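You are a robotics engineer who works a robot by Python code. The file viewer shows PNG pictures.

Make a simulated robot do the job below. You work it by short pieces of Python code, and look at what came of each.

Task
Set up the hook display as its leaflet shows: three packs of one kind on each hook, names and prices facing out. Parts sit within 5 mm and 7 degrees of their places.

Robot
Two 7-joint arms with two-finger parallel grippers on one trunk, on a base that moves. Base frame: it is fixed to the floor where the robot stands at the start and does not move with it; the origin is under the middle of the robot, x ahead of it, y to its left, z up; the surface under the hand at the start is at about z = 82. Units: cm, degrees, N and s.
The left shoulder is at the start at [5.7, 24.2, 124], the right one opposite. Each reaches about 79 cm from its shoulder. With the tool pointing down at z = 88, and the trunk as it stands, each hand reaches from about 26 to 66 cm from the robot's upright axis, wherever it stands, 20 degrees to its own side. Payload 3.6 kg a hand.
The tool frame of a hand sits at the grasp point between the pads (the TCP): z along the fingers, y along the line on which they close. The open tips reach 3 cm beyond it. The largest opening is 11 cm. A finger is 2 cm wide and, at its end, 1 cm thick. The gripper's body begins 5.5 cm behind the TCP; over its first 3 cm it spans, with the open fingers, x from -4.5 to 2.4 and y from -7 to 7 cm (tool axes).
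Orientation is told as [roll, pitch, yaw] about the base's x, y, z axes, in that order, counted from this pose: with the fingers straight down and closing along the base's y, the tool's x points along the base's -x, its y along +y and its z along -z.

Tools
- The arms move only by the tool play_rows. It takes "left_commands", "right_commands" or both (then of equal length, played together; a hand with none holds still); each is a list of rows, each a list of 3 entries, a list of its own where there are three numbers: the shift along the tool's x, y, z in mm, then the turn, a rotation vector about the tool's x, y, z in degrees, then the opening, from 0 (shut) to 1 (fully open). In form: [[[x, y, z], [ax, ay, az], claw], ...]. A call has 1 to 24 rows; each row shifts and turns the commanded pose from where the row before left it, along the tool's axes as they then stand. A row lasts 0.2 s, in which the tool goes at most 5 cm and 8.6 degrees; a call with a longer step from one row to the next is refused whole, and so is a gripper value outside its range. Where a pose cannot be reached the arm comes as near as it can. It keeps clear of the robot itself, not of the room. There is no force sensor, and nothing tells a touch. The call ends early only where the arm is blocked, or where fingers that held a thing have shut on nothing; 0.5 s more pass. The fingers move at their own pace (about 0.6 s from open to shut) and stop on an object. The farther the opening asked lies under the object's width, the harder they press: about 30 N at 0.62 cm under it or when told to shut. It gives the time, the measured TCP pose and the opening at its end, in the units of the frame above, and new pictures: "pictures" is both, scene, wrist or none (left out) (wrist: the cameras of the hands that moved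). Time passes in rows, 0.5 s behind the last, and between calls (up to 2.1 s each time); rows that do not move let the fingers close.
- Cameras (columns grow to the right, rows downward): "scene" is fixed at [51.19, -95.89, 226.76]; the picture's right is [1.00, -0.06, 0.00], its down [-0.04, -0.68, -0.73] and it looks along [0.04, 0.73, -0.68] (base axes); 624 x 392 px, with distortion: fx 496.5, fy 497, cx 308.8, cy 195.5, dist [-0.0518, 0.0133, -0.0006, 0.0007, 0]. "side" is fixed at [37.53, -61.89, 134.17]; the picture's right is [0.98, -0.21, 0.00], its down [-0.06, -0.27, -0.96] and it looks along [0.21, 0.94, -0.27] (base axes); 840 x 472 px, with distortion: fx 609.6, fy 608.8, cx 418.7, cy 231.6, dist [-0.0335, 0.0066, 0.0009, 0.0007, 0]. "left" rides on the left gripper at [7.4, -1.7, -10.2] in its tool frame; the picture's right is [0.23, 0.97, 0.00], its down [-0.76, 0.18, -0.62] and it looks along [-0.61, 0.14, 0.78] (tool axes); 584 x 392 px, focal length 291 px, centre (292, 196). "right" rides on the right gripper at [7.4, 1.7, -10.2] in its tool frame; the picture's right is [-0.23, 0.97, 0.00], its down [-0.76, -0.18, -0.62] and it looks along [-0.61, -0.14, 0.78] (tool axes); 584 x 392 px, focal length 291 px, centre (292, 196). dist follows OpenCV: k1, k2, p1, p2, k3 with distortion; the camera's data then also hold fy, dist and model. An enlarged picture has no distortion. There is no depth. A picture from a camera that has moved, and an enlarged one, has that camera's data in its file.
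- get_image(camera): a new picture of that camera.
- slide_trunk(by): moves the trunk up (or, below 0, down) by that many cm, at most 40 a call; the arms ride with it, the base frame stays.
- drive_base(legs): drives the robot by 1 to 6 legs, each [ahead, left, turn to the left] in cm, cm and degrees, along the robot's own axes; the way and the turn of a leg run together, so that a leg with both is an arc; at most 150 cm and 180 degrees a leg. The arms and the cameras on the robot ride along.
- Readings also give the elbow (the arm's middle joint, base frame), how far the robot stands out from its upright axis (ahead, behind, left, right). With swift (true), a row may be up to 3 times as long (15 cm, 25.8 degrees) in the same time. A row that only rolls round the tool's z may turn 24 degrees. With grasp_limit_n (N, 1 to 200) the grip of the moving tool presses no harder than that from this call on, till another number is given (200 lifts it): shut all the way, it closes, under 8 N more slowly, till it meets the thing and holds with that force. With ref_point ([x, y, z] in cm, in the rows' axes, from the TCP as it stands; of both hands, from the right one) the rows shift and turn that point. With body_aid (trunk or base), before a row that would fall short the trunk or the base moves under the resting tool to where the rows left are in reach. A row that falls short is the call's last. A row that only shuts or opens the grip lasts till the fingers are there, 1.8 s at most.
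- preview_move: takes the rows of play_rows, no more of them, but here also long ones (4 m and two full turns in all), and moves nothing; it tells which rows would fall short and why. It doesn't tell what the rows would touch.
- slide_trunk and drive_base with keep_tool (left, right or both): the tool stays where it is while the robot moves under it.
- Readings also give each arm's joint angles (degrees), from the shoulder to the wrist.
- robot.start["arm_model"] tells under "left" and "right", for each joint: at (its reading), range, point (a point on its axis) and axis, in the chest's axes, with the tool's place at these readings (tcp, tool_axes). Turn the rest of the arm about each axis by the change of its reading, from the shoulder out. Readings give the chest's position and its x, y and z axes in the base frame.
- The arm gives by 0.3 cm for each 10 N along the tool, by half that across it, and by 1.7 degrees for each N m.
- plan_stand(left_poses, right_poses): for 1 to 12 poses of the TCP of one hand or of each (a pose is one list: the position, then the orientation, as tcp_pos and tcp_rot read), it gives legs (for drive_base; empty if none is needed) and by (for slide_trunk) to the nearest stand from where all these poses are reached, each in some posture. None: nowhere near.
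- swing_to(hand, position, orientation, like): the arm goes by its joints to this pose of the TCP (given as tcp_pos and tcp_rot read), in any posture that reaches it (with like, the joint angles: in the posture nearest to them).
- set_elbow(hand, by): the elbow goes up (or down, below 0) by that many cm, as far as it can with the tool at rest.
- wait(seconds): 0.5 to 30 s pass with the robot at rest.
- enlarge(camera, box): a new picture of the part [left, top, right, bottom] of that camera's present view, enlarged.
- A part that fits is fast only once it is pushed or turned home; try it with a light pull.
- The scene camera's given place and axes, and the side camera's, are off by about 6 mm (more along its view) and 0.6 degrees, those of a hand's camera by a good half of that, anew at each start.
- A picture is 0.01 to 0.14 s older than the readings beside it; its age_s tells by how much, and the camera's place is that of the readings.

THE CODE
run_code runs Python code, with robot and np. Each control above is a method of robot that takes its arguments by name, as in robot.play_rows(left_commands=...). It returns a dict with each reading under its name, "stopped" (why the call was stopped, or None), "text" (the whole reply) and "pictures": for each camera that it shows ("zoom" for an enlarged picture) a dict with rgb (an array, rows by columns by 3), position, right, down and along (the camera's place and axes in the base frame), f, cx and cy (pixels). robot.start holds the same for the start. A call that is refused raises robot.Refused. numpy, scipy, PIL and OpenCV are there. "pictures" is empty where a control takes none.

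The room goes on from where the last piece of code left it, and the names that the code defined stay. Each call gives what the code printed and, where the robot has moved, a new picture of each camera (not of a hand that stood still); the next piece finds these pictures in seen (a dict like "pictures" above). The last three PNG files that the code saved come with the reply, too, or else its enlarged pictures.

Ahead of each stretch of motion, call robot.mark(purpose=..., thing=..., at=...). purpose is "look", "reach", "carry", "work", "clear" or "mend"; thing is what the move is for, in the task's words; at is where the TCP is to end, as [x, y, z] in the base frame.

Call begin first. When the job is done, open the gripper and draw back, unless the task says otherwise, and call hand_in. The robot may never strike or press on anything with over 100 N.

Request:
begin()

```text
The code runs in /workdir/runs/start0.
time: 0.0
left_tcp_pos: [35.01, 39.06, 118.09]
left_tcp_rot: [-0.1, 0.0, 0.0]
left_width: 10.98
left_joint angles: [96.1, 80.5, -63.8, 119.7, 163.9, -147.9, 102.1]
left_elbow: [13.31, 54.55, 125.45]
right_tcp_pos: [45.63, -5.87, 125.92]
right_tcp_rot: [0.0, 0.1, 0.0]
right_width: 11.0
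right_joint angles: [131.0, 17.3, -100.8, 83.7, -95.4, 115.7, -154.0]
right_elbow: [30.83, -30.69, 141.28]
trunk travel left (down, up): [-35.6, 40.8]
robot x, y, heading: [-0.24, -0.06, -0.1]
stands out: [51.2, 27.0, 61.4, 37.5]
chest position: [3.82, -0.03, 124.29]
chest axes: [[0.9947, 0.0, -0.1027], [0.0, 1.0, -0.0002], [0.1027, 0.0002, 0.9947]]
at 0 s; pictures: scene, right, left, side
```

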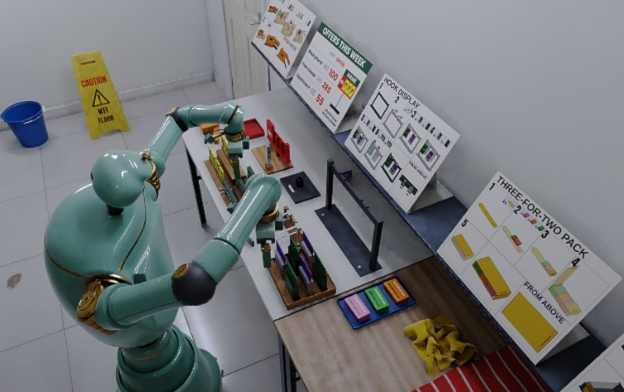

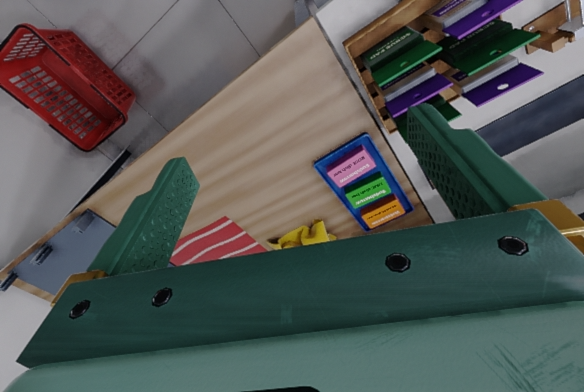

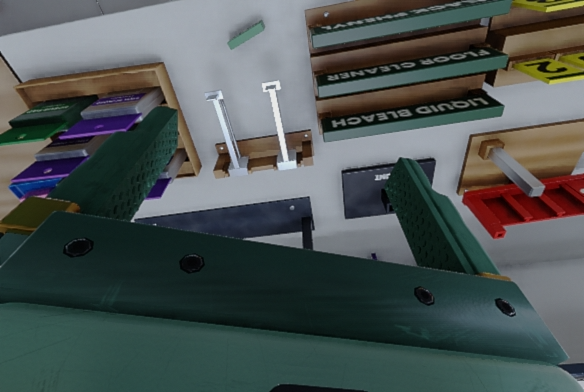

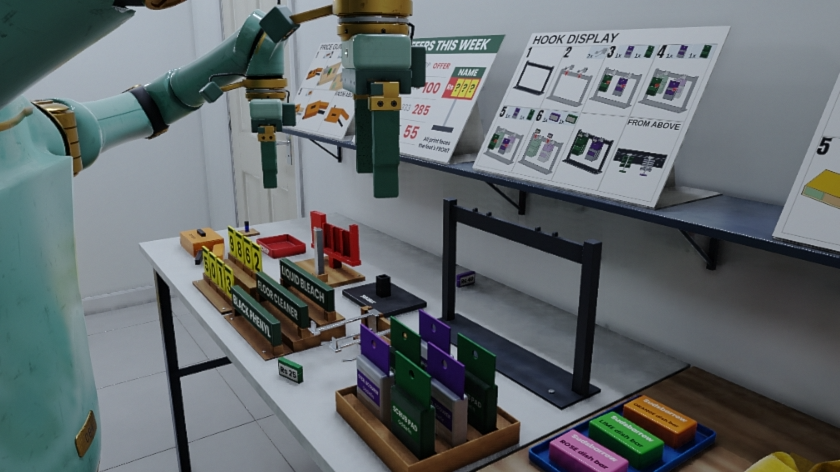

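```python
from PIL import Image
def sv(r,name,k='zoom'):
    p=r['pictures'][k] if 'pictures' in r else r
    Image.fromarray(p['rgb']).save(name); return p
r=robot.enlarge(camera='side',box=[470,20,740,210]); p=sv(r,'a.png'); print(p['rgb'].shape, {k:v for k,v in p.items() if k!='rgb'})
print(r['text'])
print(robot.start.keys()); print(robot.start['arm_model'])
```

```text
(475, 840, 3) {'position': array([ 37.53, -61.89, 134.17]), 'right': array([ 0.9768, -0.2141,  0.    ]), 'down': array([-0.0583, -0.2662, -0.9622]), 'along': array([ 0.206 ,  0.9398, -0.2725]), 'f': 1497.6, 'cx': -42.5, 'cy': 527.5, 'age_s': 0.099}
2.46 times; it has an f, cx and cy of its own
dict_keys(['stopped', 'text', 'time', 'left_tcp_pos', 'left_tcp_rot', 'left_width', 'left_joint angles', 'left_elbow', 'right_tcp_pos', 'right_tcp_rot', 'right_width', 'right_joint angles', 'right_elbow', 'trunk travel left (down, up)', 'robot x, y, heading', 'stands out', 'chest position', 'chest axes', 'pictures', 'arm_model'])
{'left': {'at': [96.06, 80.51, -63.81, 119.65, 163.86, -147.95, 102.07], 'range': [[-66.0, 170.0], [-23.0, 147.0], [-147.0, 147.0], [2.0, 144.0], [-164.0, 164.0], [-164.0, 164.0], [-172.0, 172.0]], 'point': [[1.94, 17.35, 0.02], [1.94, 24.15, 0.03], [3.48, 33.38, 0.19], [9.49, 54.49, 2.13], [17.03, 51.09, 7.13], [29.62, 39.02, 16.02], [30.2, 39.02, 10.55]], 'axis': [[0.0, -1.0, -0.0002], [-0.106, -0.0002, 0.9944], [-0.164, -0.9863, -0.0177], [0.528, -0.0726, -0.8461], [-0.643, 0.6167, -0.4542], [-0.8943, 0.1802, 0.4095], [-0.104, -0.0008, 0.9946]], 'slides': [False, False, False, False, False, False, False], 'tcp': [31.6, 39.03, -2.87], 'tool_axes': [[-0.9946, -0.0005, -0.104], [-0.0006, 1.0, 0.0007], [0.104, 0.0008, -0.9946]]}, 'right': {'at': [131.0, 17.27, -100.79, 83.73, -95.37, 115.67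, -154.03], 'range': [[-66.0, 170.0], [-23.0, 147.0], [-147.0, 147.0], [2.0, 144.0], [-164.0, 164.0], [-164.0, 164.0], [-172.0, 172.0]], 'point': [[1.94, -17.39, 0.02], [1.94, -24.19, 0.02], [8.69, -26.97, 5.88], [25.42, -30.72, 19.72], [31.27, -23.58, 22.61], [39.48, -5.96, 24.93], [40.04, -5.96, 19.46]], 'axis': [[0.0, -1.0, -0.0002], [0.6564, 0.0001, -0.7545], [0.7205, -0.2969, 0.6267], [-0.6028, 0.1787, 0.7776], [0.4195, 0.9, 0.1184], [-0.3265, 0.7784, -0.5361], [0.1022, 0.0003, -0.9948]], 'slides': [False, False, False, False, False, False, False], 'tcp': [41.42, -5.95, 6.03], 'tool_axes': [[-0.9948, -0.0004, -0.1022], [-0.0005, 1.0, 0.0002], [0.1022, 0.0003, -0.9948]]}}
at 0 s; pictures: a.png
```

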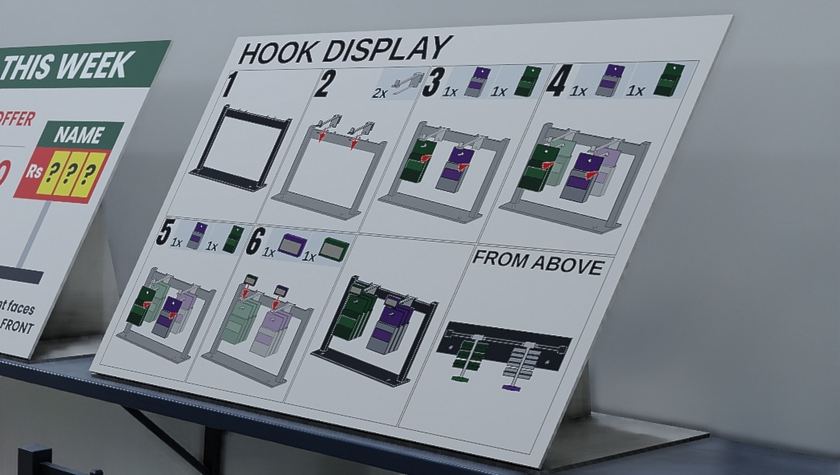

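```python
def zoom(cam,box,name):
    r=robot.enlarge(camera=cam,box=box); return sv(r,name)
zoom('side',[545,40,635,110],'a.png')
zoom('side',[510,100,620,180],'b.png')
zoom('side',[600,125,680,185],'c.png')
```

```text
at 0 s; pictures: a.png, b.png, c.png
```

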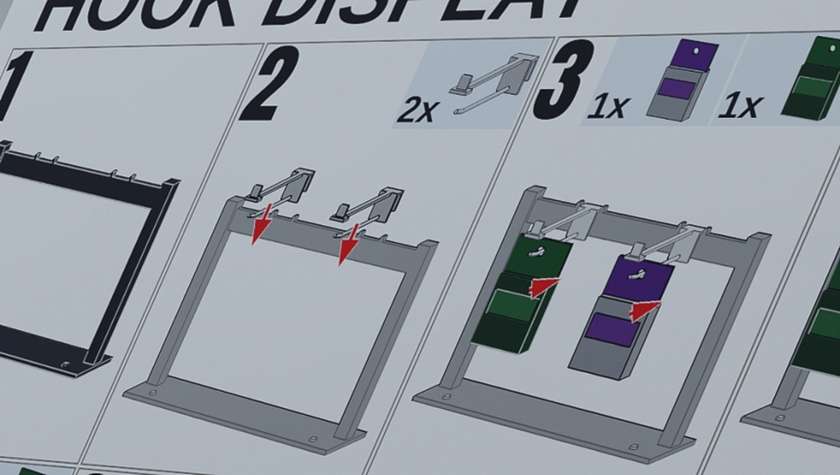

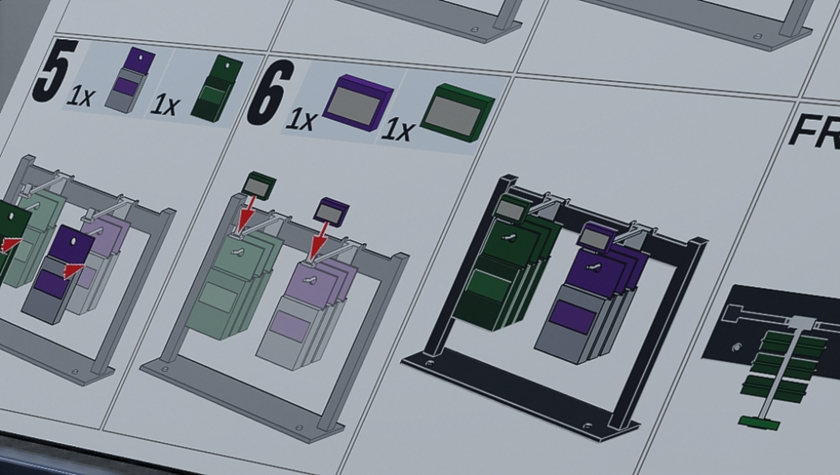

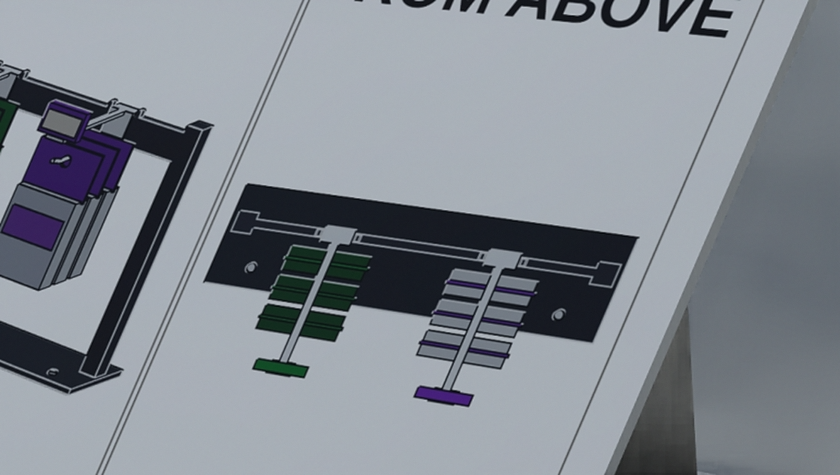

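```python
zoom('side',[265,280,425,390],'a.png')
zoom('side',[325,295,535,472],'b.png')
zoom('side',[420,180,620,420],'c.png')
```

```text
at 0 s; pictures: a.png, b.png, c.png
```

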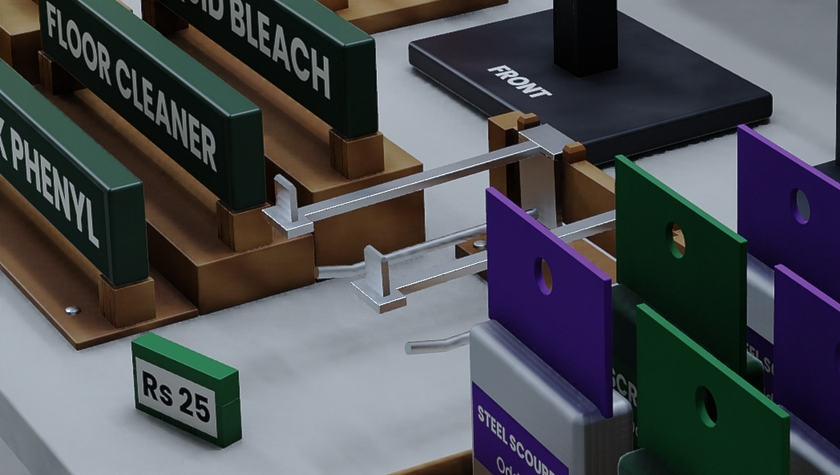

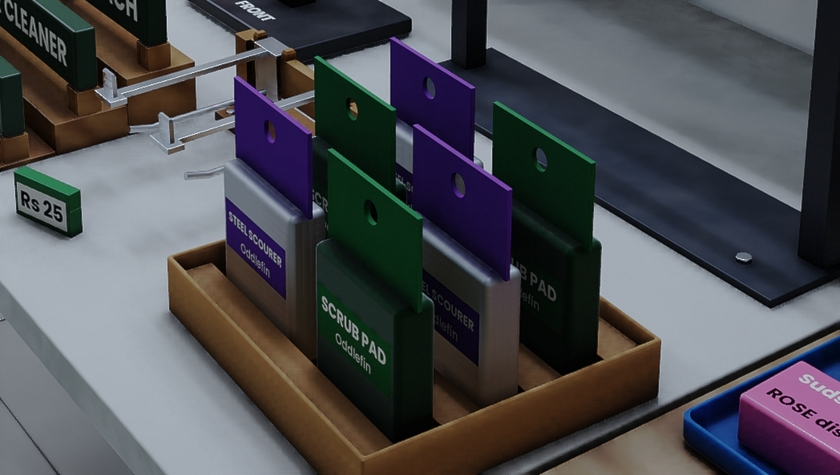

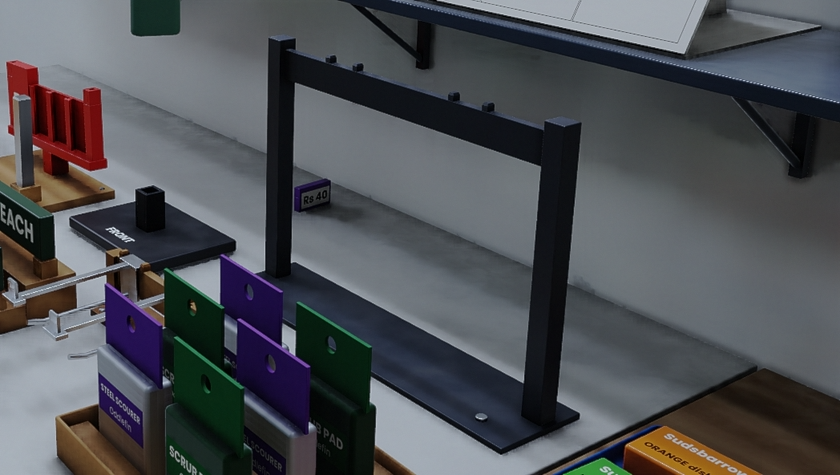

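```python
zoom('left',[180,60,340,190],'a.png')
zoom('scene',[250,150,400,320],'b.png')
zoom('side',[580,42,610,62],'c.png')
```

```text
at 0 s; pictures: a.png, b.png, c.png
```

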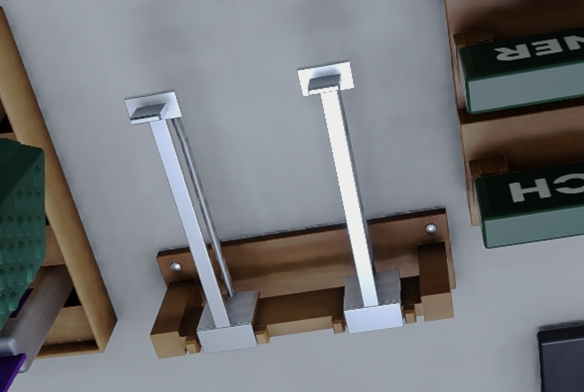

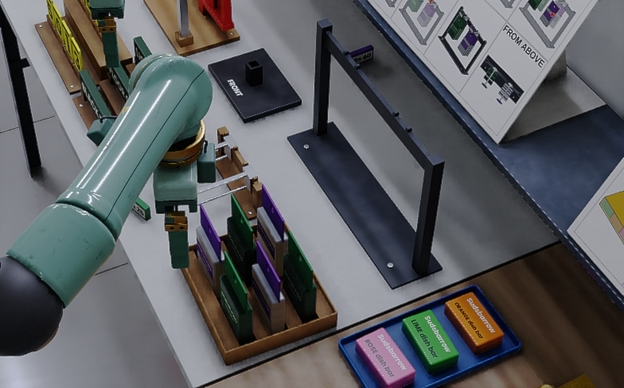

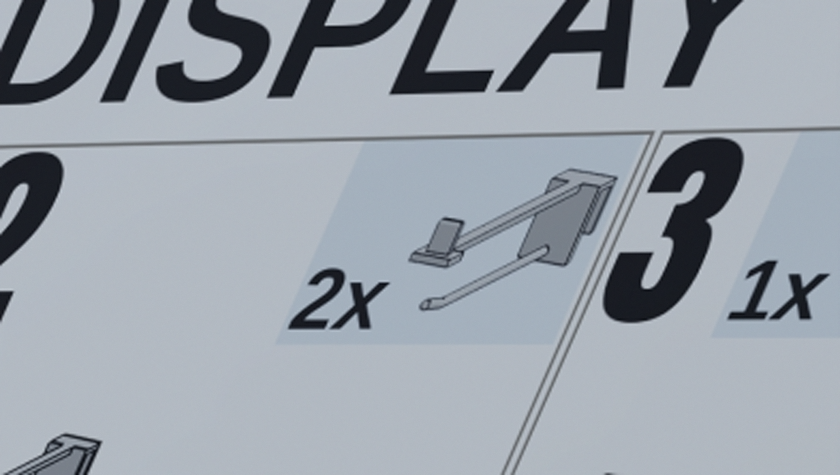

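```python
import cv2, pickle
from scipy.spatial.transform import Rotation as Rot
Z={}
def zoom(cam,box,name):
    r=robot.enlarge(camera=cam,box=box); p=r['pictures']['zoom']; p['cam']=cam
    Image.fromarray(p['rgb']).save(name+'.png'); Z[name]=p; return p
def ray(p,u,v):
    d=np.array(p['along'])+np.array(p['right'])*(u-p['cx'])/p['f']+np.array(p['down'])*(v-p['cy'])/p['f']
    return np.array(p['position'],float), d/np.linalg.norm(d)
def proj(p,X):
    X=np.array(X,float)-p['position']; z=X@p['along']
    return np.stack([p['cx']+p['f']*(X@p['right'])/z, p['cy']+p['f']*(X@p['down'])/z],-1)
def onz(p,u,v,z):
    o,d=ray(p,u,v); return o+d*(z-o[2])/d[2]
def tri(*obs):
    A=np.zeros((3,3));b=np.zeros(3);R=[]
    for p,u,v in obs:
        o,d=ray(p,u,v);M=np.eye(3)-np.outer(d,d);A+=M;b+=M@o;R.append((o,M))
    X=np.linalg.solve(A,b)
    return X,[round(float(np.linalg.norm(M@(X-o))),2) for o,M in R]
np.set_printoptions(precision=2,suppress=True)
zoom('side',[435,185,615,275],'s_bar')
zoom('scene',[310,150,400,235],'c_bar')
zoom('scene',[305,195,395,285],'c_base')
print({k:{a:b for a,b in v.items() if a!='rgb'} for k,v in robot.start['pictures'].items()})
```

```text
{'scene': {'position': array([ 51.19, -95.89, 226.76]), 'right': array([ 1.  , -0.06,  0.  ]), 'down': array([-0.04, -0.68, -0.73]), 'along': array([ 0.04,  0.73, -0.68]), 'f': 496.5, 'cx': 308.8, 'cy': 195.5, 'fy': 497.0, 'dist': array([-0.05,  0.01, -0.  ,  0.  ,  0.  ]), 'model': 'radial', 'age_s': 0.063}, 'right': {'position': array([ 38.23,  -4.1 , 135.97]), 'right': array([ 0.23,  0.97, -0.  ]), 'down': array([ 0.76, -0.18,  0.62]), 'along': array([ 0.61, -0.14, -0.78]), 'f': 291.3, 'cx': 292.0, 'cy': 196.0, 'age_s': 0.026}, 'left': {'position': array([ 27.54,  37.4 , 128.18]), 'right': array([-0.23,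  0.97, -0.  ]), 'down': array([0.76, 0.18, 0.62]), 'along': array([ 0.61,  0.14, -0.78]), 'f': 291.3, 'cx': 292.0, 'cy': 196.0, 'age_s': 0.028}, 'side': {'position': array([ 37.53, -61.89, 134.17]), 'right': array([ 0.98, -0.21,  0.  ]), 'down': array([-0.06, -0.27, -0.96]), 'along': array([ 0.21,  0.94, -0.27]), 'f': 609.6, 'cx': 418.7, 'cy': 231.6, 'fy': 608.8, 'dist': array([-0.03,  0.01,  0.  ,  0.  ,  0.  ]), 'model': 'radial', 'age_s': 0.099}}
at 0 s; pictures: s_bar.png, c_bar.png, c_base.png
```

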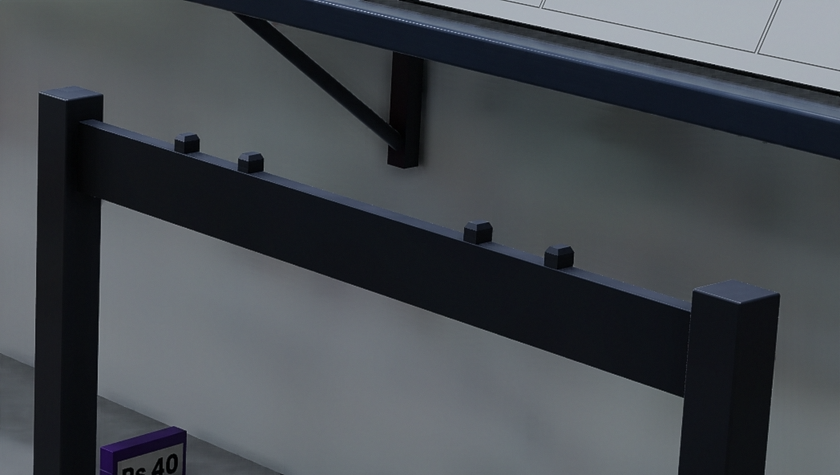

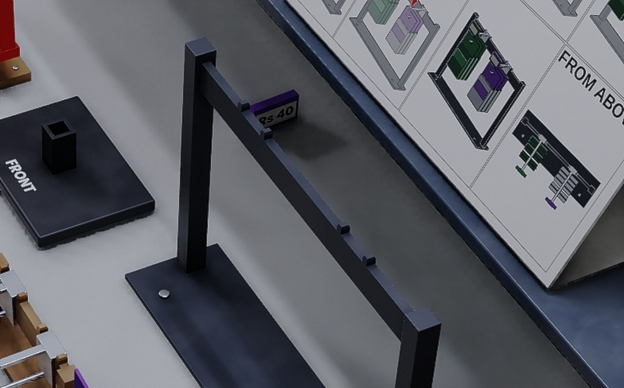

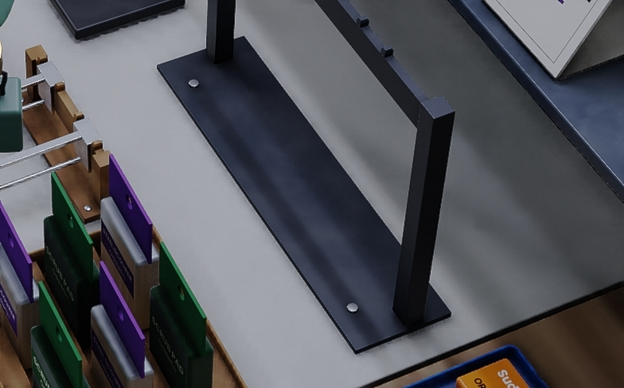

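```python
s,c=Z['s_bar'],Z['c_bar']
for n,a,b in [('postL',(70,92),(200.5,45)),('postR',(736,291),(421,319)),('pip1',(189,135),(245,104)),('pip2',(252,154),(267,131)),('pip3',(480,224),(344,227)),('pip4',(561,249),(370,259))]:
    print(n,*tri((s,*a),(c,*b)))
zoom('side',[295,300,395,370],'s_hook')
zoom('scene',[275,200,335,245],'c_hook')
zoom('left',[195,70,325,185],'l_hook')
```

```text
postL [ 68.52  52.29 107.6 ] [0.41, 0.41]
postR [ 81.77  18.87 107.8 ] [0.51, 0.51]
pip1 [ 71.46  44.7  107.35] [0.39, 0.39]
pip2 [ 72.91  41.2  107.36] [0.43, 0.43]
pip3 [ 77.53  29.55 107.38] [0.42, 0.42]
pip4 [ 79.    25.93 107.37] [0.41, 0.41]
at 0 s; pictures: s_hook.png, c_hook.png, l_hook.png
```

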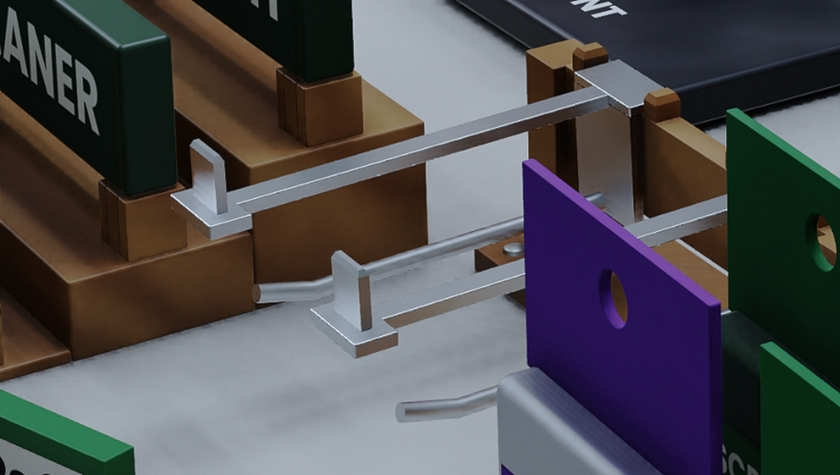

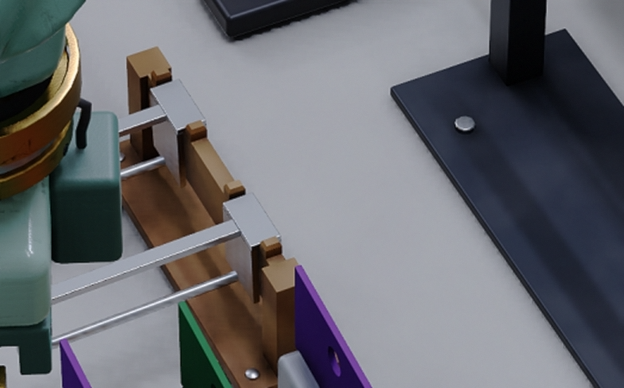

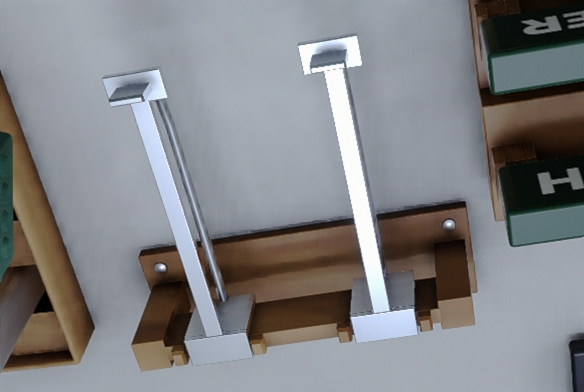

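```python
zoom('right',[340,0,584,160],'r_pack')
zoom('left',[0,50,210,210],'l_pack')
zoom('left',[240,170,420,290],'l_base')
```

```text
at 0 s; pictures: r_pack.png, l_pack.png, l_base.png
```

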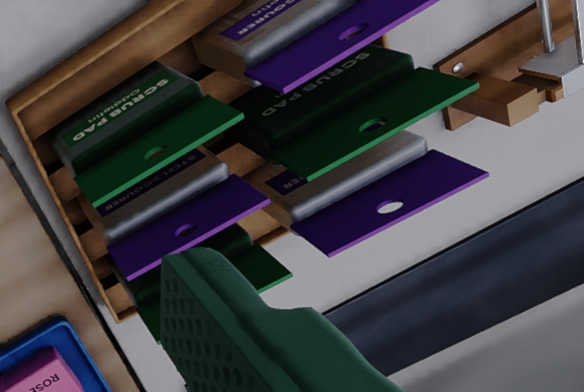

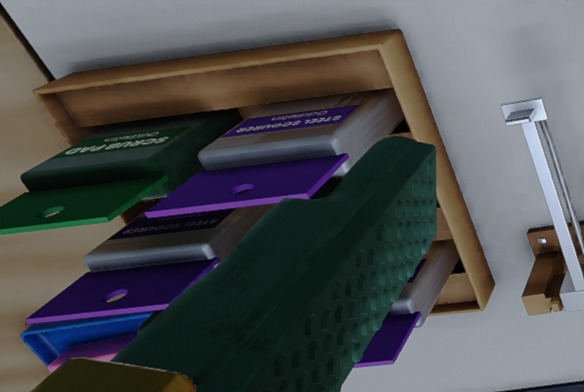

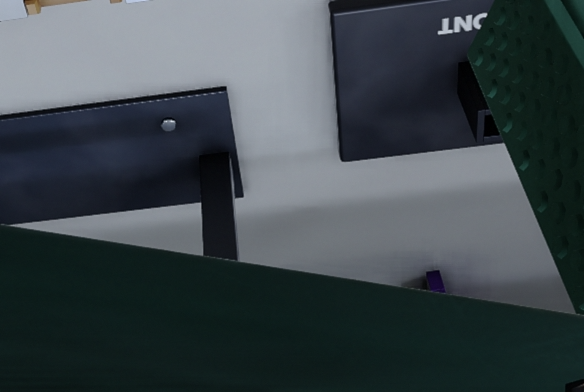

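```python
zoom('side',[345,300,510,410],'s_pack')
zoom('scene',[265,228,340,312],'c_pack')
zoom('side',[600,140,675,180],'s_above')
```

```text
at 0 s; pictures: s_pack.png, c_pack.png, s_above.png
```

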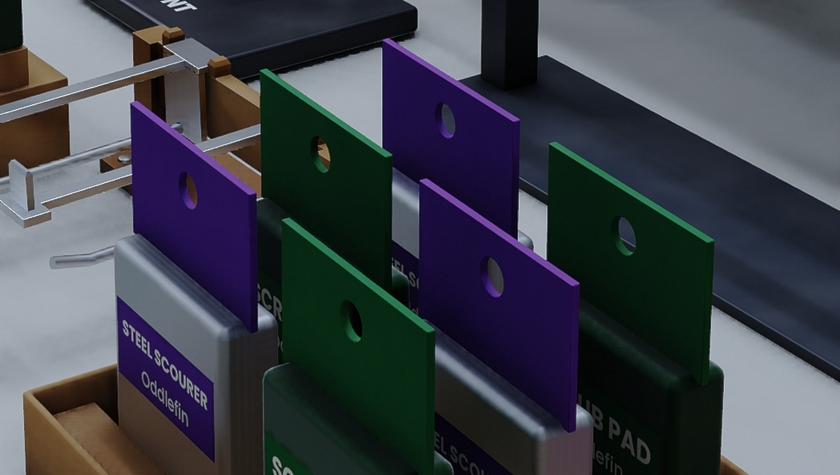

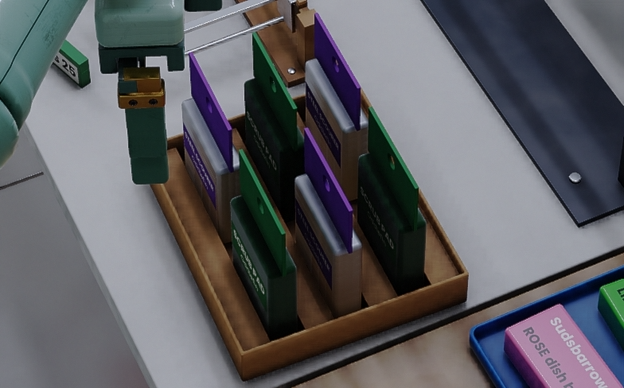

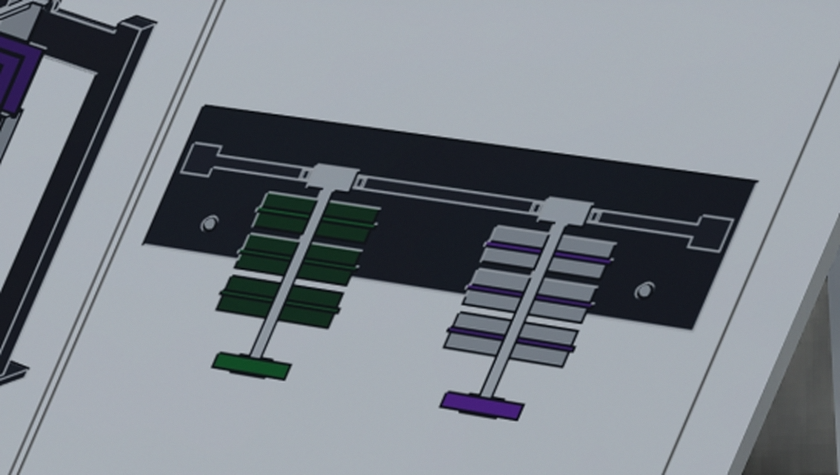

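```python
from scipy.optimize import least_squares
OBS={}
def add(n,**kw):
    for k,v in kw.items(): OBS.setdefault(n,{})[k]=v
add('postL',s_bar=(70,92),c_bar=(200.5,45));add('postR',s_bar=(736,291),c_bar=(421,319))
add('pip1',s_bar=(189,135),c_bar=(245,104));add('pip2',s_bar=(252,154),c_bar=(267,131));add('pip3',s_bar=(480,224),c_bar=(344,227));add('pip4',s_bar=(561,249),c_bar=(370,259))
add('P1l',s_pack=(133,101.5),c_pack=(191.5,54));add('P1r',s_pack=(253.5,194),c_pack=(230,129),r_pack=(279,92),l_pack=(146,215))
add('G2l',s_pack=(263.5,69),c_pack=(254,33),r_pack=(480,84));add('G2r',s_pack=(389,154.5),c_pack=(294.5,108),r_pack=(307,179))
add('P3l',s_pack=(385.5,39),c_pack=(316.5,14),r_pack=(488,174));add('P3r',s_pack=(516.5,120.5),c_pack=(359,89),r_pack=(329,254))
add('G1l',s_pack=(285,219),c_pack=(241,149),r_pack=(243,116));add('G1r',s_pack=(431.5,330),c_pack=(284.5,229),r_pack=(92,205))
add('P2l',s_pack=(422.5,179.5),c_pack=(306,129),r_pack=(269,201));add('P2r',s_pack=(575.5,283),c_pack=(351,209),r_pack=(127,279),l_pack=(26,322))
add('G3l',s_pack=(552,143),c_pack=(371,107),r_pack=(293,275));add('G3r',s_pack=(710,240),c_pack=(417,187))
add('Apfl',s_hook=(171,195),l_hook=(357,34));add('Apfr',s_hook=(211,227),l_hook=(299,43));add('Aprr',s_hook=(251,215),l_hook=(304,74))
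add('Bpfl',s_hook=(310,311),l_hook=(159,68));add('Bpfr',s_hook=(355,346),l_hook=(102,77))
add('Asfl',s_hook=(574,72),l_hook=(414,308),c_hook=(150,89));add('Asfr',s_hook=(630,109),l_hook=(351,315),c_hook=(177,128));add('Asrl',s_hook=(616,59),l_hook=(418,335),c_hook=(179,80))
add('Bsfl',l_hook=(247,331),c_hook=(223,202));add('Bsfr',l_hook=(185,338),c_hook=(251,246));add('Bsrl',l_hook=(253,358),c_hook=(251,193));add('Bsrr',l_hook=(192,365),c_hook=(280,235))
add('hsR',c_hook=(252,374),l_hook=(160,268),r_pack=(458,67));add('hsL',s_hook=(513,248),l_hook=(449,225))
add('fsL',c_hook=(464,123),l_base=(168,125));add('fbfl',c_hook=(391,88),l_base=(226,91));add('fbrl',c_hook=(566,30),l_base=(243,196),s_pack=(549,56))
CAMS=['scene','side','left','right']
CAL={c:np.zeros(6) for c in CAMS}
def corr(p,cal=None):
    d=(cal or CAL)[p['cam']]
    R=np.stack([p['right'],p['down'],p['along']],1); U,_,Vt=np.linalg.svd(R);R=U@Vt
    R2=R@Rot.from_rotvec(np.radians(d[3:])).as_matrix()
    q=dict(p);q.update(position=p['position']+R@d[:3],right=R2[:,0],down=R2[:,1],along=R2[:,2]);return q
def C(n): return corr(Z[n])
PT={}
def BA(extra=None,verbose=True):
    names=[n for n in OBS if len(OBS[n])>1]
    X0=[tri(*[(C(k),*v) for k,v in OBS[n].items()])[0] for n in names]
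    ims=sorted({k for n in names for k in OBS[n]})
    idx={k:[i for i,n in enumerate(names) if k in OBS[n]] for k in ims}
    uv={k:np.array([OBS[names[i]][k] for i in idx[k]],float) for k in ims}
    def f(x,det=False):
        cal={c:x[6*i:6*i+6] for i,c in enumerate(CAMS)};P=x[24:].reshape(-1,3);r=[];D={}
        for k in ims:
            e=proj(corr(Z[k],cal),P[idx[k]])-uv[k]; D[k]=e
            sg=1.5 if Z[k]['cam'] in('scene','side') else max(1.5,Z[k]['f']*0.0015)
            r.append(e.ravel()/sg)
        for c in CAMS:
            s=1 if c in('scene','side') else .55
            r.append(cal[c]/(s*np.array([.4,.4,.7,.4,.4,.4])))
        if extra: r.append(np.array(extra(dict(zip(names,P)))))
        if det: return D
        return np.concatenate(r)
    x0=np.concatenate([np.concatenate([CAL[c] for c in CAMS]),np.ravel(X0)])
    s=least_squares(f,x0,loss='soft_l1',f_scale=2)
    for i,c in enumerate(CAMS): CAL[c]=s.x[6*i:6*i+6]
    PT.update(zip(names,s.x[24:].reshape(-1,3)))
    D=f(s.x,True)
    if verbose:
        print(CAL)
        for k in ims: print(k,'rms %.1f'%np.sqrt((D[k]**2).mean()),[(names[i],e) for i,e in zip(idx[k],D[k]) if np.abs(e).max()>4])
def ex(P):
    r=[]
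    for g in (['P1l','P1r','G2l','G2r','P3l','P3r','G1l','G1r','P2l','P2r','G3l','G3r'],['postL','postR'],['pip1','pip2','pip3','pip4']):
        z=np.array([P[n][2] for n in g]); r+=list((z-z.mean())/0.04)
    return r
BA(ex)
d=PT['postL']-PT['postR'];TH=np.degrees(np.arctan2(-d[0],d[1]));print(TH,np.linalg.norm(d))
def Rz(a): return Rot.from_euler('z',a,degrees=True).as_matrix()
def T(X): return np.array(X)@Rz(TH)
def W(X): return np.array(X)@Rz(TH).T
for n in PT: print(n,PT[n],T(PT[n]))
```

```text
{'scene': array([ 0.05, -0.02, -0.1 , -0.28,  0.1 , -0.31]), 'side': array([-0.05, -0.06,  0.15,  0.03, -0.04, -0.14]), 'left': array([-0.02, -0.07,  0.  ,  0.08,  0.1 ,  0.02]), 'right': array([ 0.02,  0.05,  0.03,  0.  , -0.05,  0.17])}
c_bar rms 0.5 []
c_hook rms 0.7 []
c_pack rms 1.0 []
l_base rms 0.4 []
l_hook rms 0.7 []
l_pack rms 0.9 []
r_pack rms 0.8 []
s_bar rms 0.3 []
s_hook rms 0.4 []
s_pack rms 0.4 []
22.34031311561313 35.169133481679864
postL [ 68.29  50.59 108.01] [ 82.39  20.84 108.01]
postR [ 81.65  18.07 108.02] [ 82.39 -14.33 108.02]
pip1 [ 71.24  43.3  107.71] [ 82.35  12.98 107.71]
pip2 [ 72.69  39.85 107.71] [ 82.39   9.23 107.71]
pip3 [ 77.31  28.46 107.7 ] [ 82.33  -3.06 107.7 ]
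pip4 [ 78.77  24.89 107.7 ] [ 82.32  -6.92 107.7 ]
P1l [46.92 21.66 96.3 ] [51.63  2.2  96.3 ]
P1r [49.84 13.87 96.28] [51.37 -6.11 96.28]
G2l [51.81 23.58 96.29] [56.88  2.11 96.29]
G2r [54.68 15.73 96.3 ] [56.55 -6.23 96.3 ]
P3l [56.67 25.26 96.29] [62.01  1.83 96.29]
P3r [59.51 17.51 96.28] [61.71 -6.42 96.28]
G1l [50.53 12.03 96.28] [51.31 -8.08 96.28]
G1r [53.41  4.26 96.29] [ 51.02 -16.36  96.29]
P2l [55.38 13.78 96.29] [56.46 -8.31 96.29]
P2r [58.26  6.   96.31] [ 56.17 -16.59  96.31]
G3l [60.27 15.61 96.28] [61.68 -8.47 96.28]
G3r [63.13  7.83 96.29] [ 61.36 -16.75  96.29]
Apfl [39.51 38.51 88.56] [51.18 20.6  88.56]
Apfr [40.41 36.39 88.53] [51.21 18.3  88.53]
Aprr [41.48 36.78 88.6 ] [52.34 18.25 88.6 ]
Bpfl [42.58 31.16 88.5 ] [51.22 12.64 88.5 ]
Bpfr [43.48 28.99 88.53] [51.24 10.28 88.53]
Asfl [50.76 43.52 88.92] [63.49 20.96 88.92]
Asfr [51.91 40.84 88.87] [63.54 18.04 88.87]
Asrl [52.04 44.02 88.99] [64.87 20.94 88.99]
Bsfl [53.82 36.23 88.89] [63.55 13.05 88.89]
Bsfr [54.93 33.46 88.88] [63.52 10.07 88.88]
Bsrl [55.12 36.68 88.98] [64.93 12.98 88.98]
Bsrr [56.25 33.94 89.03] [64.93 10.01 89.03]
hsR [54.89 31.17 83.04] [62.61  7.96 83.04]
hsL [49.11 45.   83.07] [62.53 22.95 83.07]
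fsL [65.49 46.36 83.1 ] [78.2  17.99 83.1 ]
fbfl [62.23 49.25 82.75] [76.28 21.9  82.75]
fbrl [70.96 52.89 82.65] [85.74 21.95 82.65]
at 0 s; pictures: none, as the robot has not moved
```

```python
src=np.float32([(205,105),(757,181),(692,329),(143,243)]);k=25
dst=np.float32([(0,0),(37.2,0),(37.2,9.5),(0,9.5)])*k+25
H=cv2.getPerspectiveTransform(src,dst)
im=cv2.warpPerspective(Z['s_above']['rgb'],H,(980,500),flags=cv2.INTER_CUBIC);Image.fromarray(im).save('rect.png')
zoom('side',[265,348,315,388],'s_gtag')
zoom('side',[440,260,490,295],'s_ptag')
```

```text
at 0 s; pictures: rect.png, s_gtag.png, s_ptag.png
```

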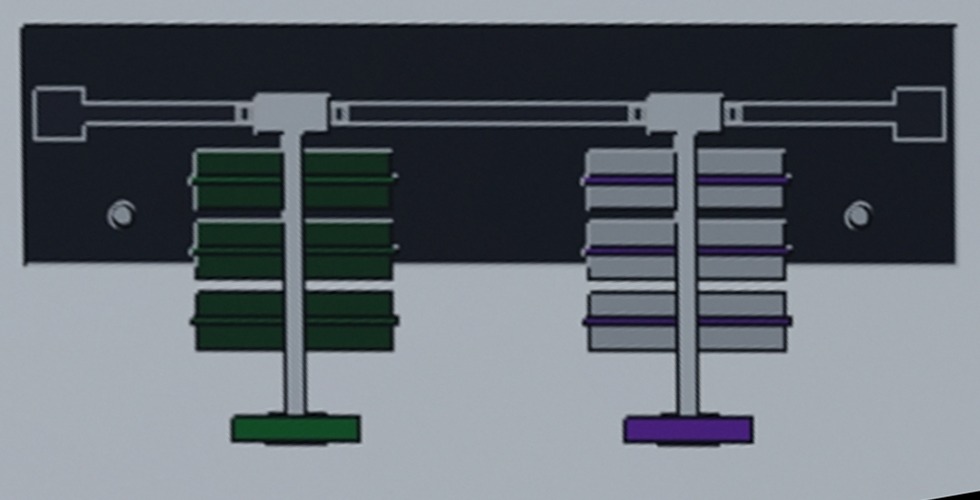

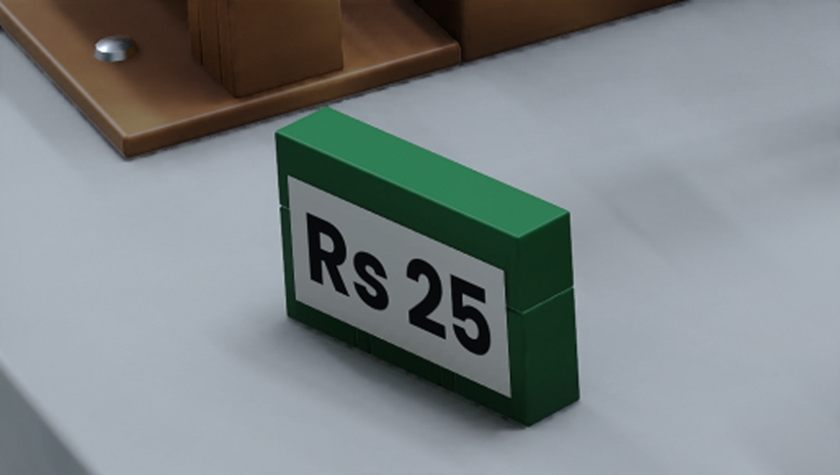

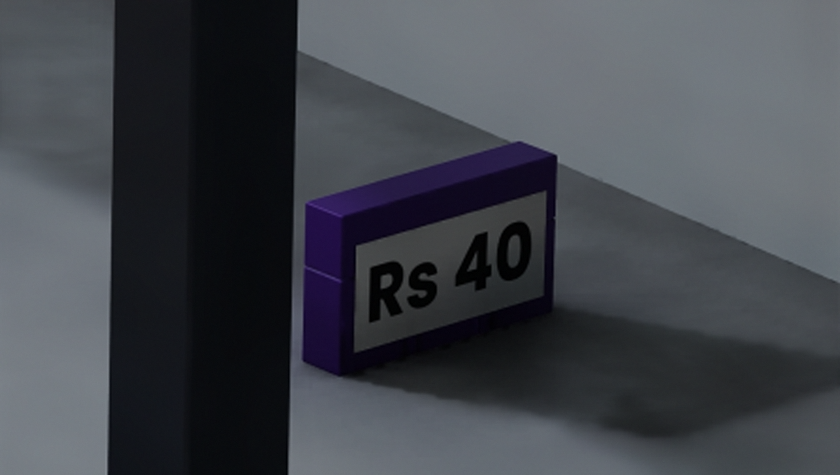

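```python
zoom('scene',[335,165,365,185],'c_ptag')
zoom('left',[215,10,275,55],'l_gtag')
zoom('scene',[170,80,620,392],'c_all')
```

```text
at 0 s; pictures: c_ptag.png, l_gtag.png, c_all.png
```

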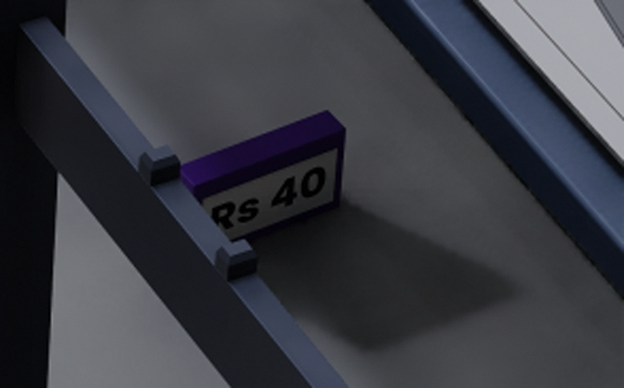

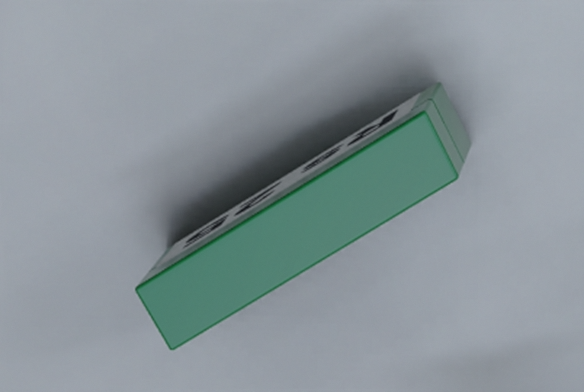

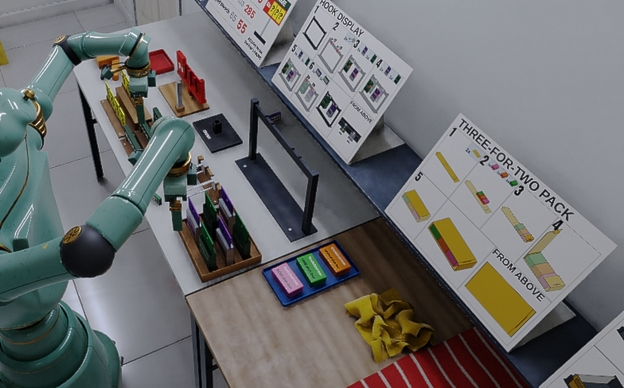

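```python
zoom('side',[0,0,840,472],'s_all')
zoom('scene',[90,250,330,392],'c_rob')
zoom('left',[355,245,395,270],'l_ptag')
```

```text
at 0 s; pictures: s_all.png, c_rob.png, l_ptag.png
```

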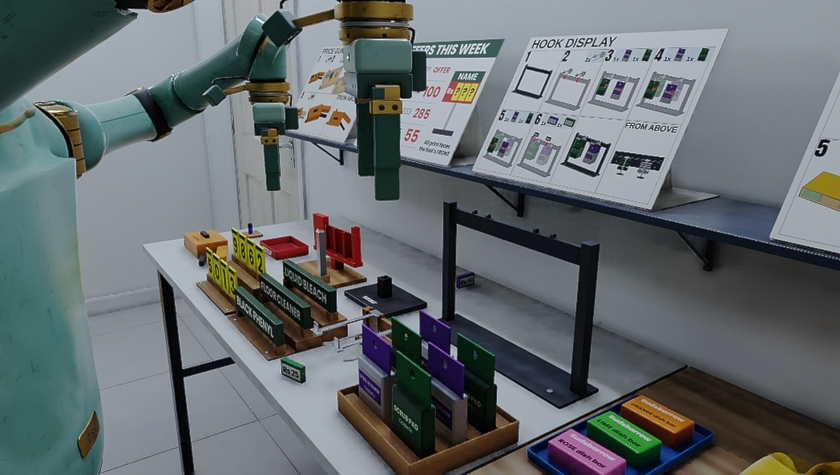

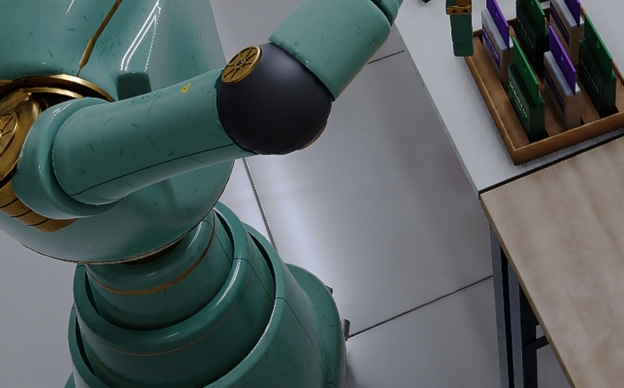

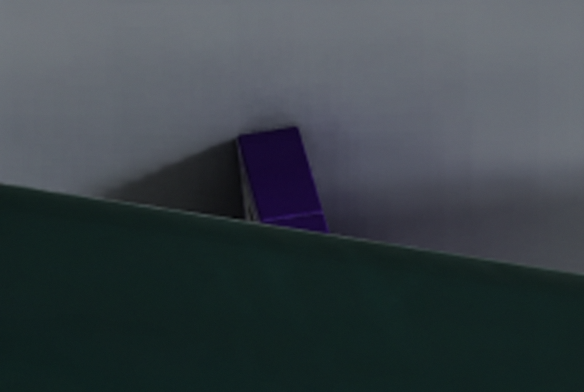

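```python
add('gt_fl',s_gtag=(276,132),l_gtag=(426,110));add('gt_rl',s_gtag=(325,107),l_gtag=(459,177));add('gt_fr',s_gtag=(520,238),l_gtag=(136,288));add('gt_rr',s_gtag=(570,211),l_gtag=(171,350))
add('gb_fl',s_gtag=(288,316),l_gtag=(439,82))
add('pt_fr',s_ptag=(557,155),c_ptag=(346,126));add('pt_rr',s_ptag=(521,141),c_ptag=(329,110));add('pt_rl',s_ptag=(306,202),c_ptag=(181,167))
add('pb_fl',s_ptag=(339,377),l_ptag=(238,135));add('pb_rl',s_ptag=(302,361),l_ptag=(298,127))
BA(ex)
for n in PT:
    if n[:2] in('gt','gb','pt','pb'): print(n,PT[n],T(PT[n]))
# leaflet corners
for a,b in [((650,209),(349,165)),((472,170),(272,80)),((728,28),(413,68)),((531,34),(322,2))]:
    X,e=tri((C('s_all'),*a),(C('c_all'),*b));print('leaf',T(X),e)
print('table',[T(onz(C('s_all'),*a,82.3)) for a in [(143,244),(323,472),(688,366),(330,213)]],T(onz(C('c_rob'),478,192,82.3)))
print('base',[T(onz(C('c_rob'),*a,15)) for a in [(346,340),(335,300),(300,266)]])
print('socket',T(tri((C('s_all'),385,277),(C('c_bar'),58,130))[0]))
print('foot',[T(onz(C('c_bar'),*a,83.3)) for a in [(78,96),(155,203),(40,240)]])
```

```text
{'scene': array([ 0.06,  0.04, -0.08, -0.27,  0.09, -0.37]), 'side': array([-0.12, -0.02,  0.14,  0.04, -0.02, -0.23]), 'left': array([-0.  , -0.03, -0.02,  0.15,  0.12,  0.02]), 'right': array([ 0.01,  0.04,  0.04,  0.  , -0.05,  0.16])}
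c_bar rms 0.5 []
c_hook rms 0.7 []
c_pack rms 1.0 []
c_ptag rms 1.1 []
l_base rms 0.6 []
l_gtag rms 1.1 []
l_hook rms 0.7 []
l_pack rms 0.9 []
l_ptag rms 1.2 []
r_pack rms 0.8 []
s_bar rms 0.2 []
s_gtag rms 0.2 []
s_hook rms 0.5 []
s_pack rms 0.5 []
s_ptag rms 0.5 []
gt_fl [34.1  34.84 85.03] [44.79 19.27 85.03]
gt_rl [34.8  35.46 85.04] [45.67 19.57 85.04]
gt_fr [37.46 30.91 85.04] [46.4  14.35 85.04]
gt_rr [38.18 31.52 85.06] [47.3  14.64 85.06]
gb_fl [34.11 34.8  82.09] [44.77 19.23 82.09]
pt_fr [80.47 71.02 85.  ] [101.42  35.11  85.  ]
pt_rr [80.02 71.72 85.05] [101.28  35.92  85.05]
pt_rl [75.43 69.49 85.01] [96.18 35.6  85.01]
pb_fl [75.75 68.35 82.15] [96.04 34.43 82.15]
pb_rl [75.32 69.22 82.15] [95.98 35.39 82.15]
leaf [ 89.03 -19.75 113.42] [0.31, 0.31]
leaf [ 88.21  21.2  113.6 ] [0.08, 0.08]
leaf [104.04 -19.09 139.67] [0.08, 0.08]
leaf [100.18  17.8  139.84] [0.64, 0.64]
table [array([ 40.49, 115.77,  82.3 ]), array([39.16, -8.76, 82.3 ]), array([105.89, -19.28,  82.3 ]), array([104.09, 119.75,  82.3 ])] [ 40.84 -19.38  82.3 ]
base [array([22.45,  4.2 , 15.  ]), array([23.03, 12.26, 15.  ]), array([19.3 , 21.44, 15.  ])]
socket [76.43 36.54 88.44]
foot [array([82.69, 45.77, 83.3 ]), array([82.66, 28.77, 83.3 ]), array([70.92, 28.78, 83.3 ])]
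at 0 s; pictures: none, as the robot has not moved
```

```python
R0=np.diag([-1.,1,-1])
def RM(rpy): return Rot.from_euler('xyz',rpy,degrees=True).as_matrix()@R0
def RPY(R): return Rot.from_matrix(R@R0).as_euler('xyz',degrees=True)
AM=robot.start['arm_model']
def fk(h,q):
    m=AM[h];R=np.eye(3);t=np.zeros(3);pts=[]
    for i in range(7):
        p=np.array(m['point'][i]);a=np.array(m['axis'][i]);pts.append(R@p+t)
        Ri=cv2.Rodrigues(a/np.linalg.norm(a)*np.radians(q[i]-m['at'][i]))[0]
        t=t+R@(p-Ri@p);R=R@Ri
    return R@np.array(m['tcp'])+t,R@np.array(m['tool_axes']).T,np.array(pts)
def ik(h,P,R,cp,cR,q0):
    p=cR.T@(P-cp);Rr=cR.T@R;rg=np.array(AM[h]['range'])
    def f(q):
        a,b,_=fk(h,q);return np.r_[a-p,30*cv2.Rodrigues(b@Rr.T)[0].ravel(),0.002*(q-q0)]
    s=least_squares(f,np.clip(q0,rg[:,0]+.1,rg[:,1]-.1),bounds=(rg[:,0],rg[:,1]))
    return s.x,np.linalg.norm(s.fun[:6])
S=robot.start
for uv in [(79,230),(88,300),(100,400),(102,440),(98,470),(135,20)]:
    o,d=ray(C('s_all'),*uv);o=T(o);d=T(d);print('torso',o+d*(-4-o[1])/d[1])
for nm,uv in [('s_bar',(405,160)),('s_all',(710,268))]:
    o,d=ray(C(nm),*uv);o=T(o);d=T(d);print('bracket',o+d*(107-o[0])/d[0])
poses={'hookA':([60,19.5,90],[0,0,0]),'hookA2':([78,11,110],[0,0,0]),'hookB2':([78,-5,110],[0,0,0]),'p1':([51.5,-2,96],[0,0,0]),'p1r':([51,-12,96],[0,0,0]),'p1rup':([51,-12,112],[0,0,0]),'pR':([80,-5,105],[0,0,0]),'pL':([80,11,105],[0,0,0]),'gt':([46,17,86],[0,0,18]),'gt2':([70,11,113],[0,0,0]),'pt':([98,35.3,85.5],[0,-40,3]),'pt2':([70,-4,113],[0,-40,-90])}
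cR=np.array(S['chest axes']).T
for nb,tb in [(17,0),(19,0),(19,3)]:
    cp=np.array(S['chest position'])+W([nb,tb,0]);q=np.array(S['left_joint angles']);print(nb,tb)
    for k,(P,r) in poses.items():
        q,e=ik('left',W(P),Rz(TH)@RM(r),cp,cR,q);print('  ',k,q.round(0),round(e,2),T(cp+cR@fk('left',q)[2][3]))
L=[list(W(P))+list(RPY(Rz(TH)@RM(r))) for P,r in poses.values()]
L=[[float(x) for x in l] for l in L]
print(robot.plan_stand(left_poses=L)['text']);print(robot.plan_stand(left_poses=L[:-2])['text']);print(robot.plan_stand(left_poses=L[-2:-1])['text'])
```

```text
torso [ 15.99  -4.   117.93]
torso [ 15.82  -4.   110.39]
torso [15.46 -4.   98.76]
torso [15.05 -4.   93.89]
torso [14.2  -4.   90.36]
torso [ 23.56  -4.   138.26]
bracket [107.    25.88 100.58]
bracket [107.   -20.12 100.89]
17 0
   hookA [ 58.  78. -81. 127.  91. -86.  99.] 0.0 [ 49.97  44.85 118.72]
   hookA2 [  96.   52.  -81.   87.  132. -123.   99.] 0.0 [ 59.96  33.21 124.61]
   hookB2 [  98.   26.  -83.   68.  130. -120.  105.] 0.0 [ 62.79  19.36 125.35]
   p1 [  80.   36.  -93.  129.  106. -107.  150.] 0.0 [ 61.54  25.09 116.76]
   p1r [  82.   18.  -93.  111.  109. -108.  151.] 0.0 [ 61.44  14.96 116.45]
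   p1rup [ 105.   17.  -86.  113.  138. -113.  155.] 0.0 [ 61.94  14.74 129.16]
   pR [  92.   24.  -82.   61.  122. -115.   97.] 0.0 [ 62.71  18.16 122.32]
   pL [  89.   50.  -80.   81.  124. -116.   92.] 0.0 [ 60.35  32.16 121.99]
   gt [ 49.  73. -97. 144.  65. -88. 146.] 0.0 [ 49.93  43.82 115.15]
   gt2 [ 101.   59.  -82.  107.  141. -126.  116.] 0.0 [ 58.02  36.68 126.07]
   pt [ 67.  39. -85.  11. 115. -30.  -4.] 0.85 [ 59.29  27.6  111.73]
   pt2 [ 95.  56. -83. 107. 123. -68.  -1.] 0.0 [ 59.15  34.85 124.32]
19 0
   hookA [ 58.  79. -83. 130.  89. -86. 102.] 0.0 [ 51.48  45.27 119.04]
   hookA2 [  97.   55.  -82.   93.  133. -122.  102.] 0.0 [ 61.41  34.34 124.78]
   hookB2 [  98.   28.  -85.   74.  131. -120.  109.] 0.0 [ 64.79  20.52 125.54]
   p1 [  81.   34.  -95.  132.  106. -107.  155.] 0.0 [ 63.66  24.22 116.69]
   p1r [  82.   16.  -93.  114.  109. -108.  155.] 0.0 [ 63.27  14.19 116.36]
   p1rup [ 105.   16.  -86.  115.  138. -113.  159.] 0.0 [ 63.76  13.93 129.3 ]
   pR [  91.   26.  -81.   69.  122. -117.  103.] 0.0 [ 64.74  19.51 121.91]
   pL [  87.   52.  -77.   88.  124. -118.   96.] 0.0 [ 61.78  33.35 121.51]
   gt [  54.   71. -105.  144.   61.  -87.  150.] 1.07 [ 52.75  43.04 114.85]
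   gt2 [ 104.   61.  -86.  112.  141. -123.  117.] 0.0 [ 59.44  37.47 126.89]
   pt [ 67.  49. -92.  31. 100. -26.  18.] 0.01 [ 60.07  32.57 113.13]
   pt2 [ 96.  57. -84. 112. 120. -67.   3.] 0.0 [ 60.8   35.48 124.48]
19 3
   hookA [ 55.  73. -78. 130.  90. -91. 108.] 0.0 [ 53.11  46.47 116.91]
   hookA2 [  94.   50.  -79.   91.  133. -124.  106.] 0.0 [ 62.51  34.95 124.07]
   hookB2 [  96.   23.  -81.   69.  129. -122.  110.] 0.0 [ 64.7   20.37 124.8 ]
   p1 [  79.   29.  -93.  127.  107. -110.  156.] 0.0 [ 63.69  24.24 115.82]
   p1r [  80.   11.  -92.  107.  110. -110.  154.] 0.0 [ 62.45  14.58 115.72]
   p1rup [ 104.   11.  -85.  108.  138. -115.  159.] 0.0 [ 63.17  14.16 128.63]
   pR [  91.   21.  -80.   62.  121. -117.  103.] 0.0 [ 64.51  19.36 121.82]
   pL [  87.   48.  -77.   85.  124. -118.   99.] 0.0 [ 62.72  34.06 121.3 ]
   gt [ 48.  64. -96. 144.  66. -96. 155.] 0.51 [ 53.51  43.91 111.9 ]
   gt2 [  99.   56.  -79.  110.  142. -127.  123.] 0.0 [ 61.11  37.84 125.78]
   pt [ 69.  49. -94.  37.  87. -26.  34.] 0.01 [ 60.24  35.6  113.59]
   pt2 [ 96.  52. -84. 109. 118. -67.   6.] 0.0 [ 62.11  35.88 124.4 ]
legs: [[15.0, 22.5, 0.0], [0.0, 0.0, -30.0]]
by: 10.0
legs: [[15.0, 0.0, 0.0], [0.0, 0.0, -30.0]]
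by: 10.0
legs: [[15.0, 22.5, 0.0]]
by: -10.0
at 0 s; pictures: scene, side
```

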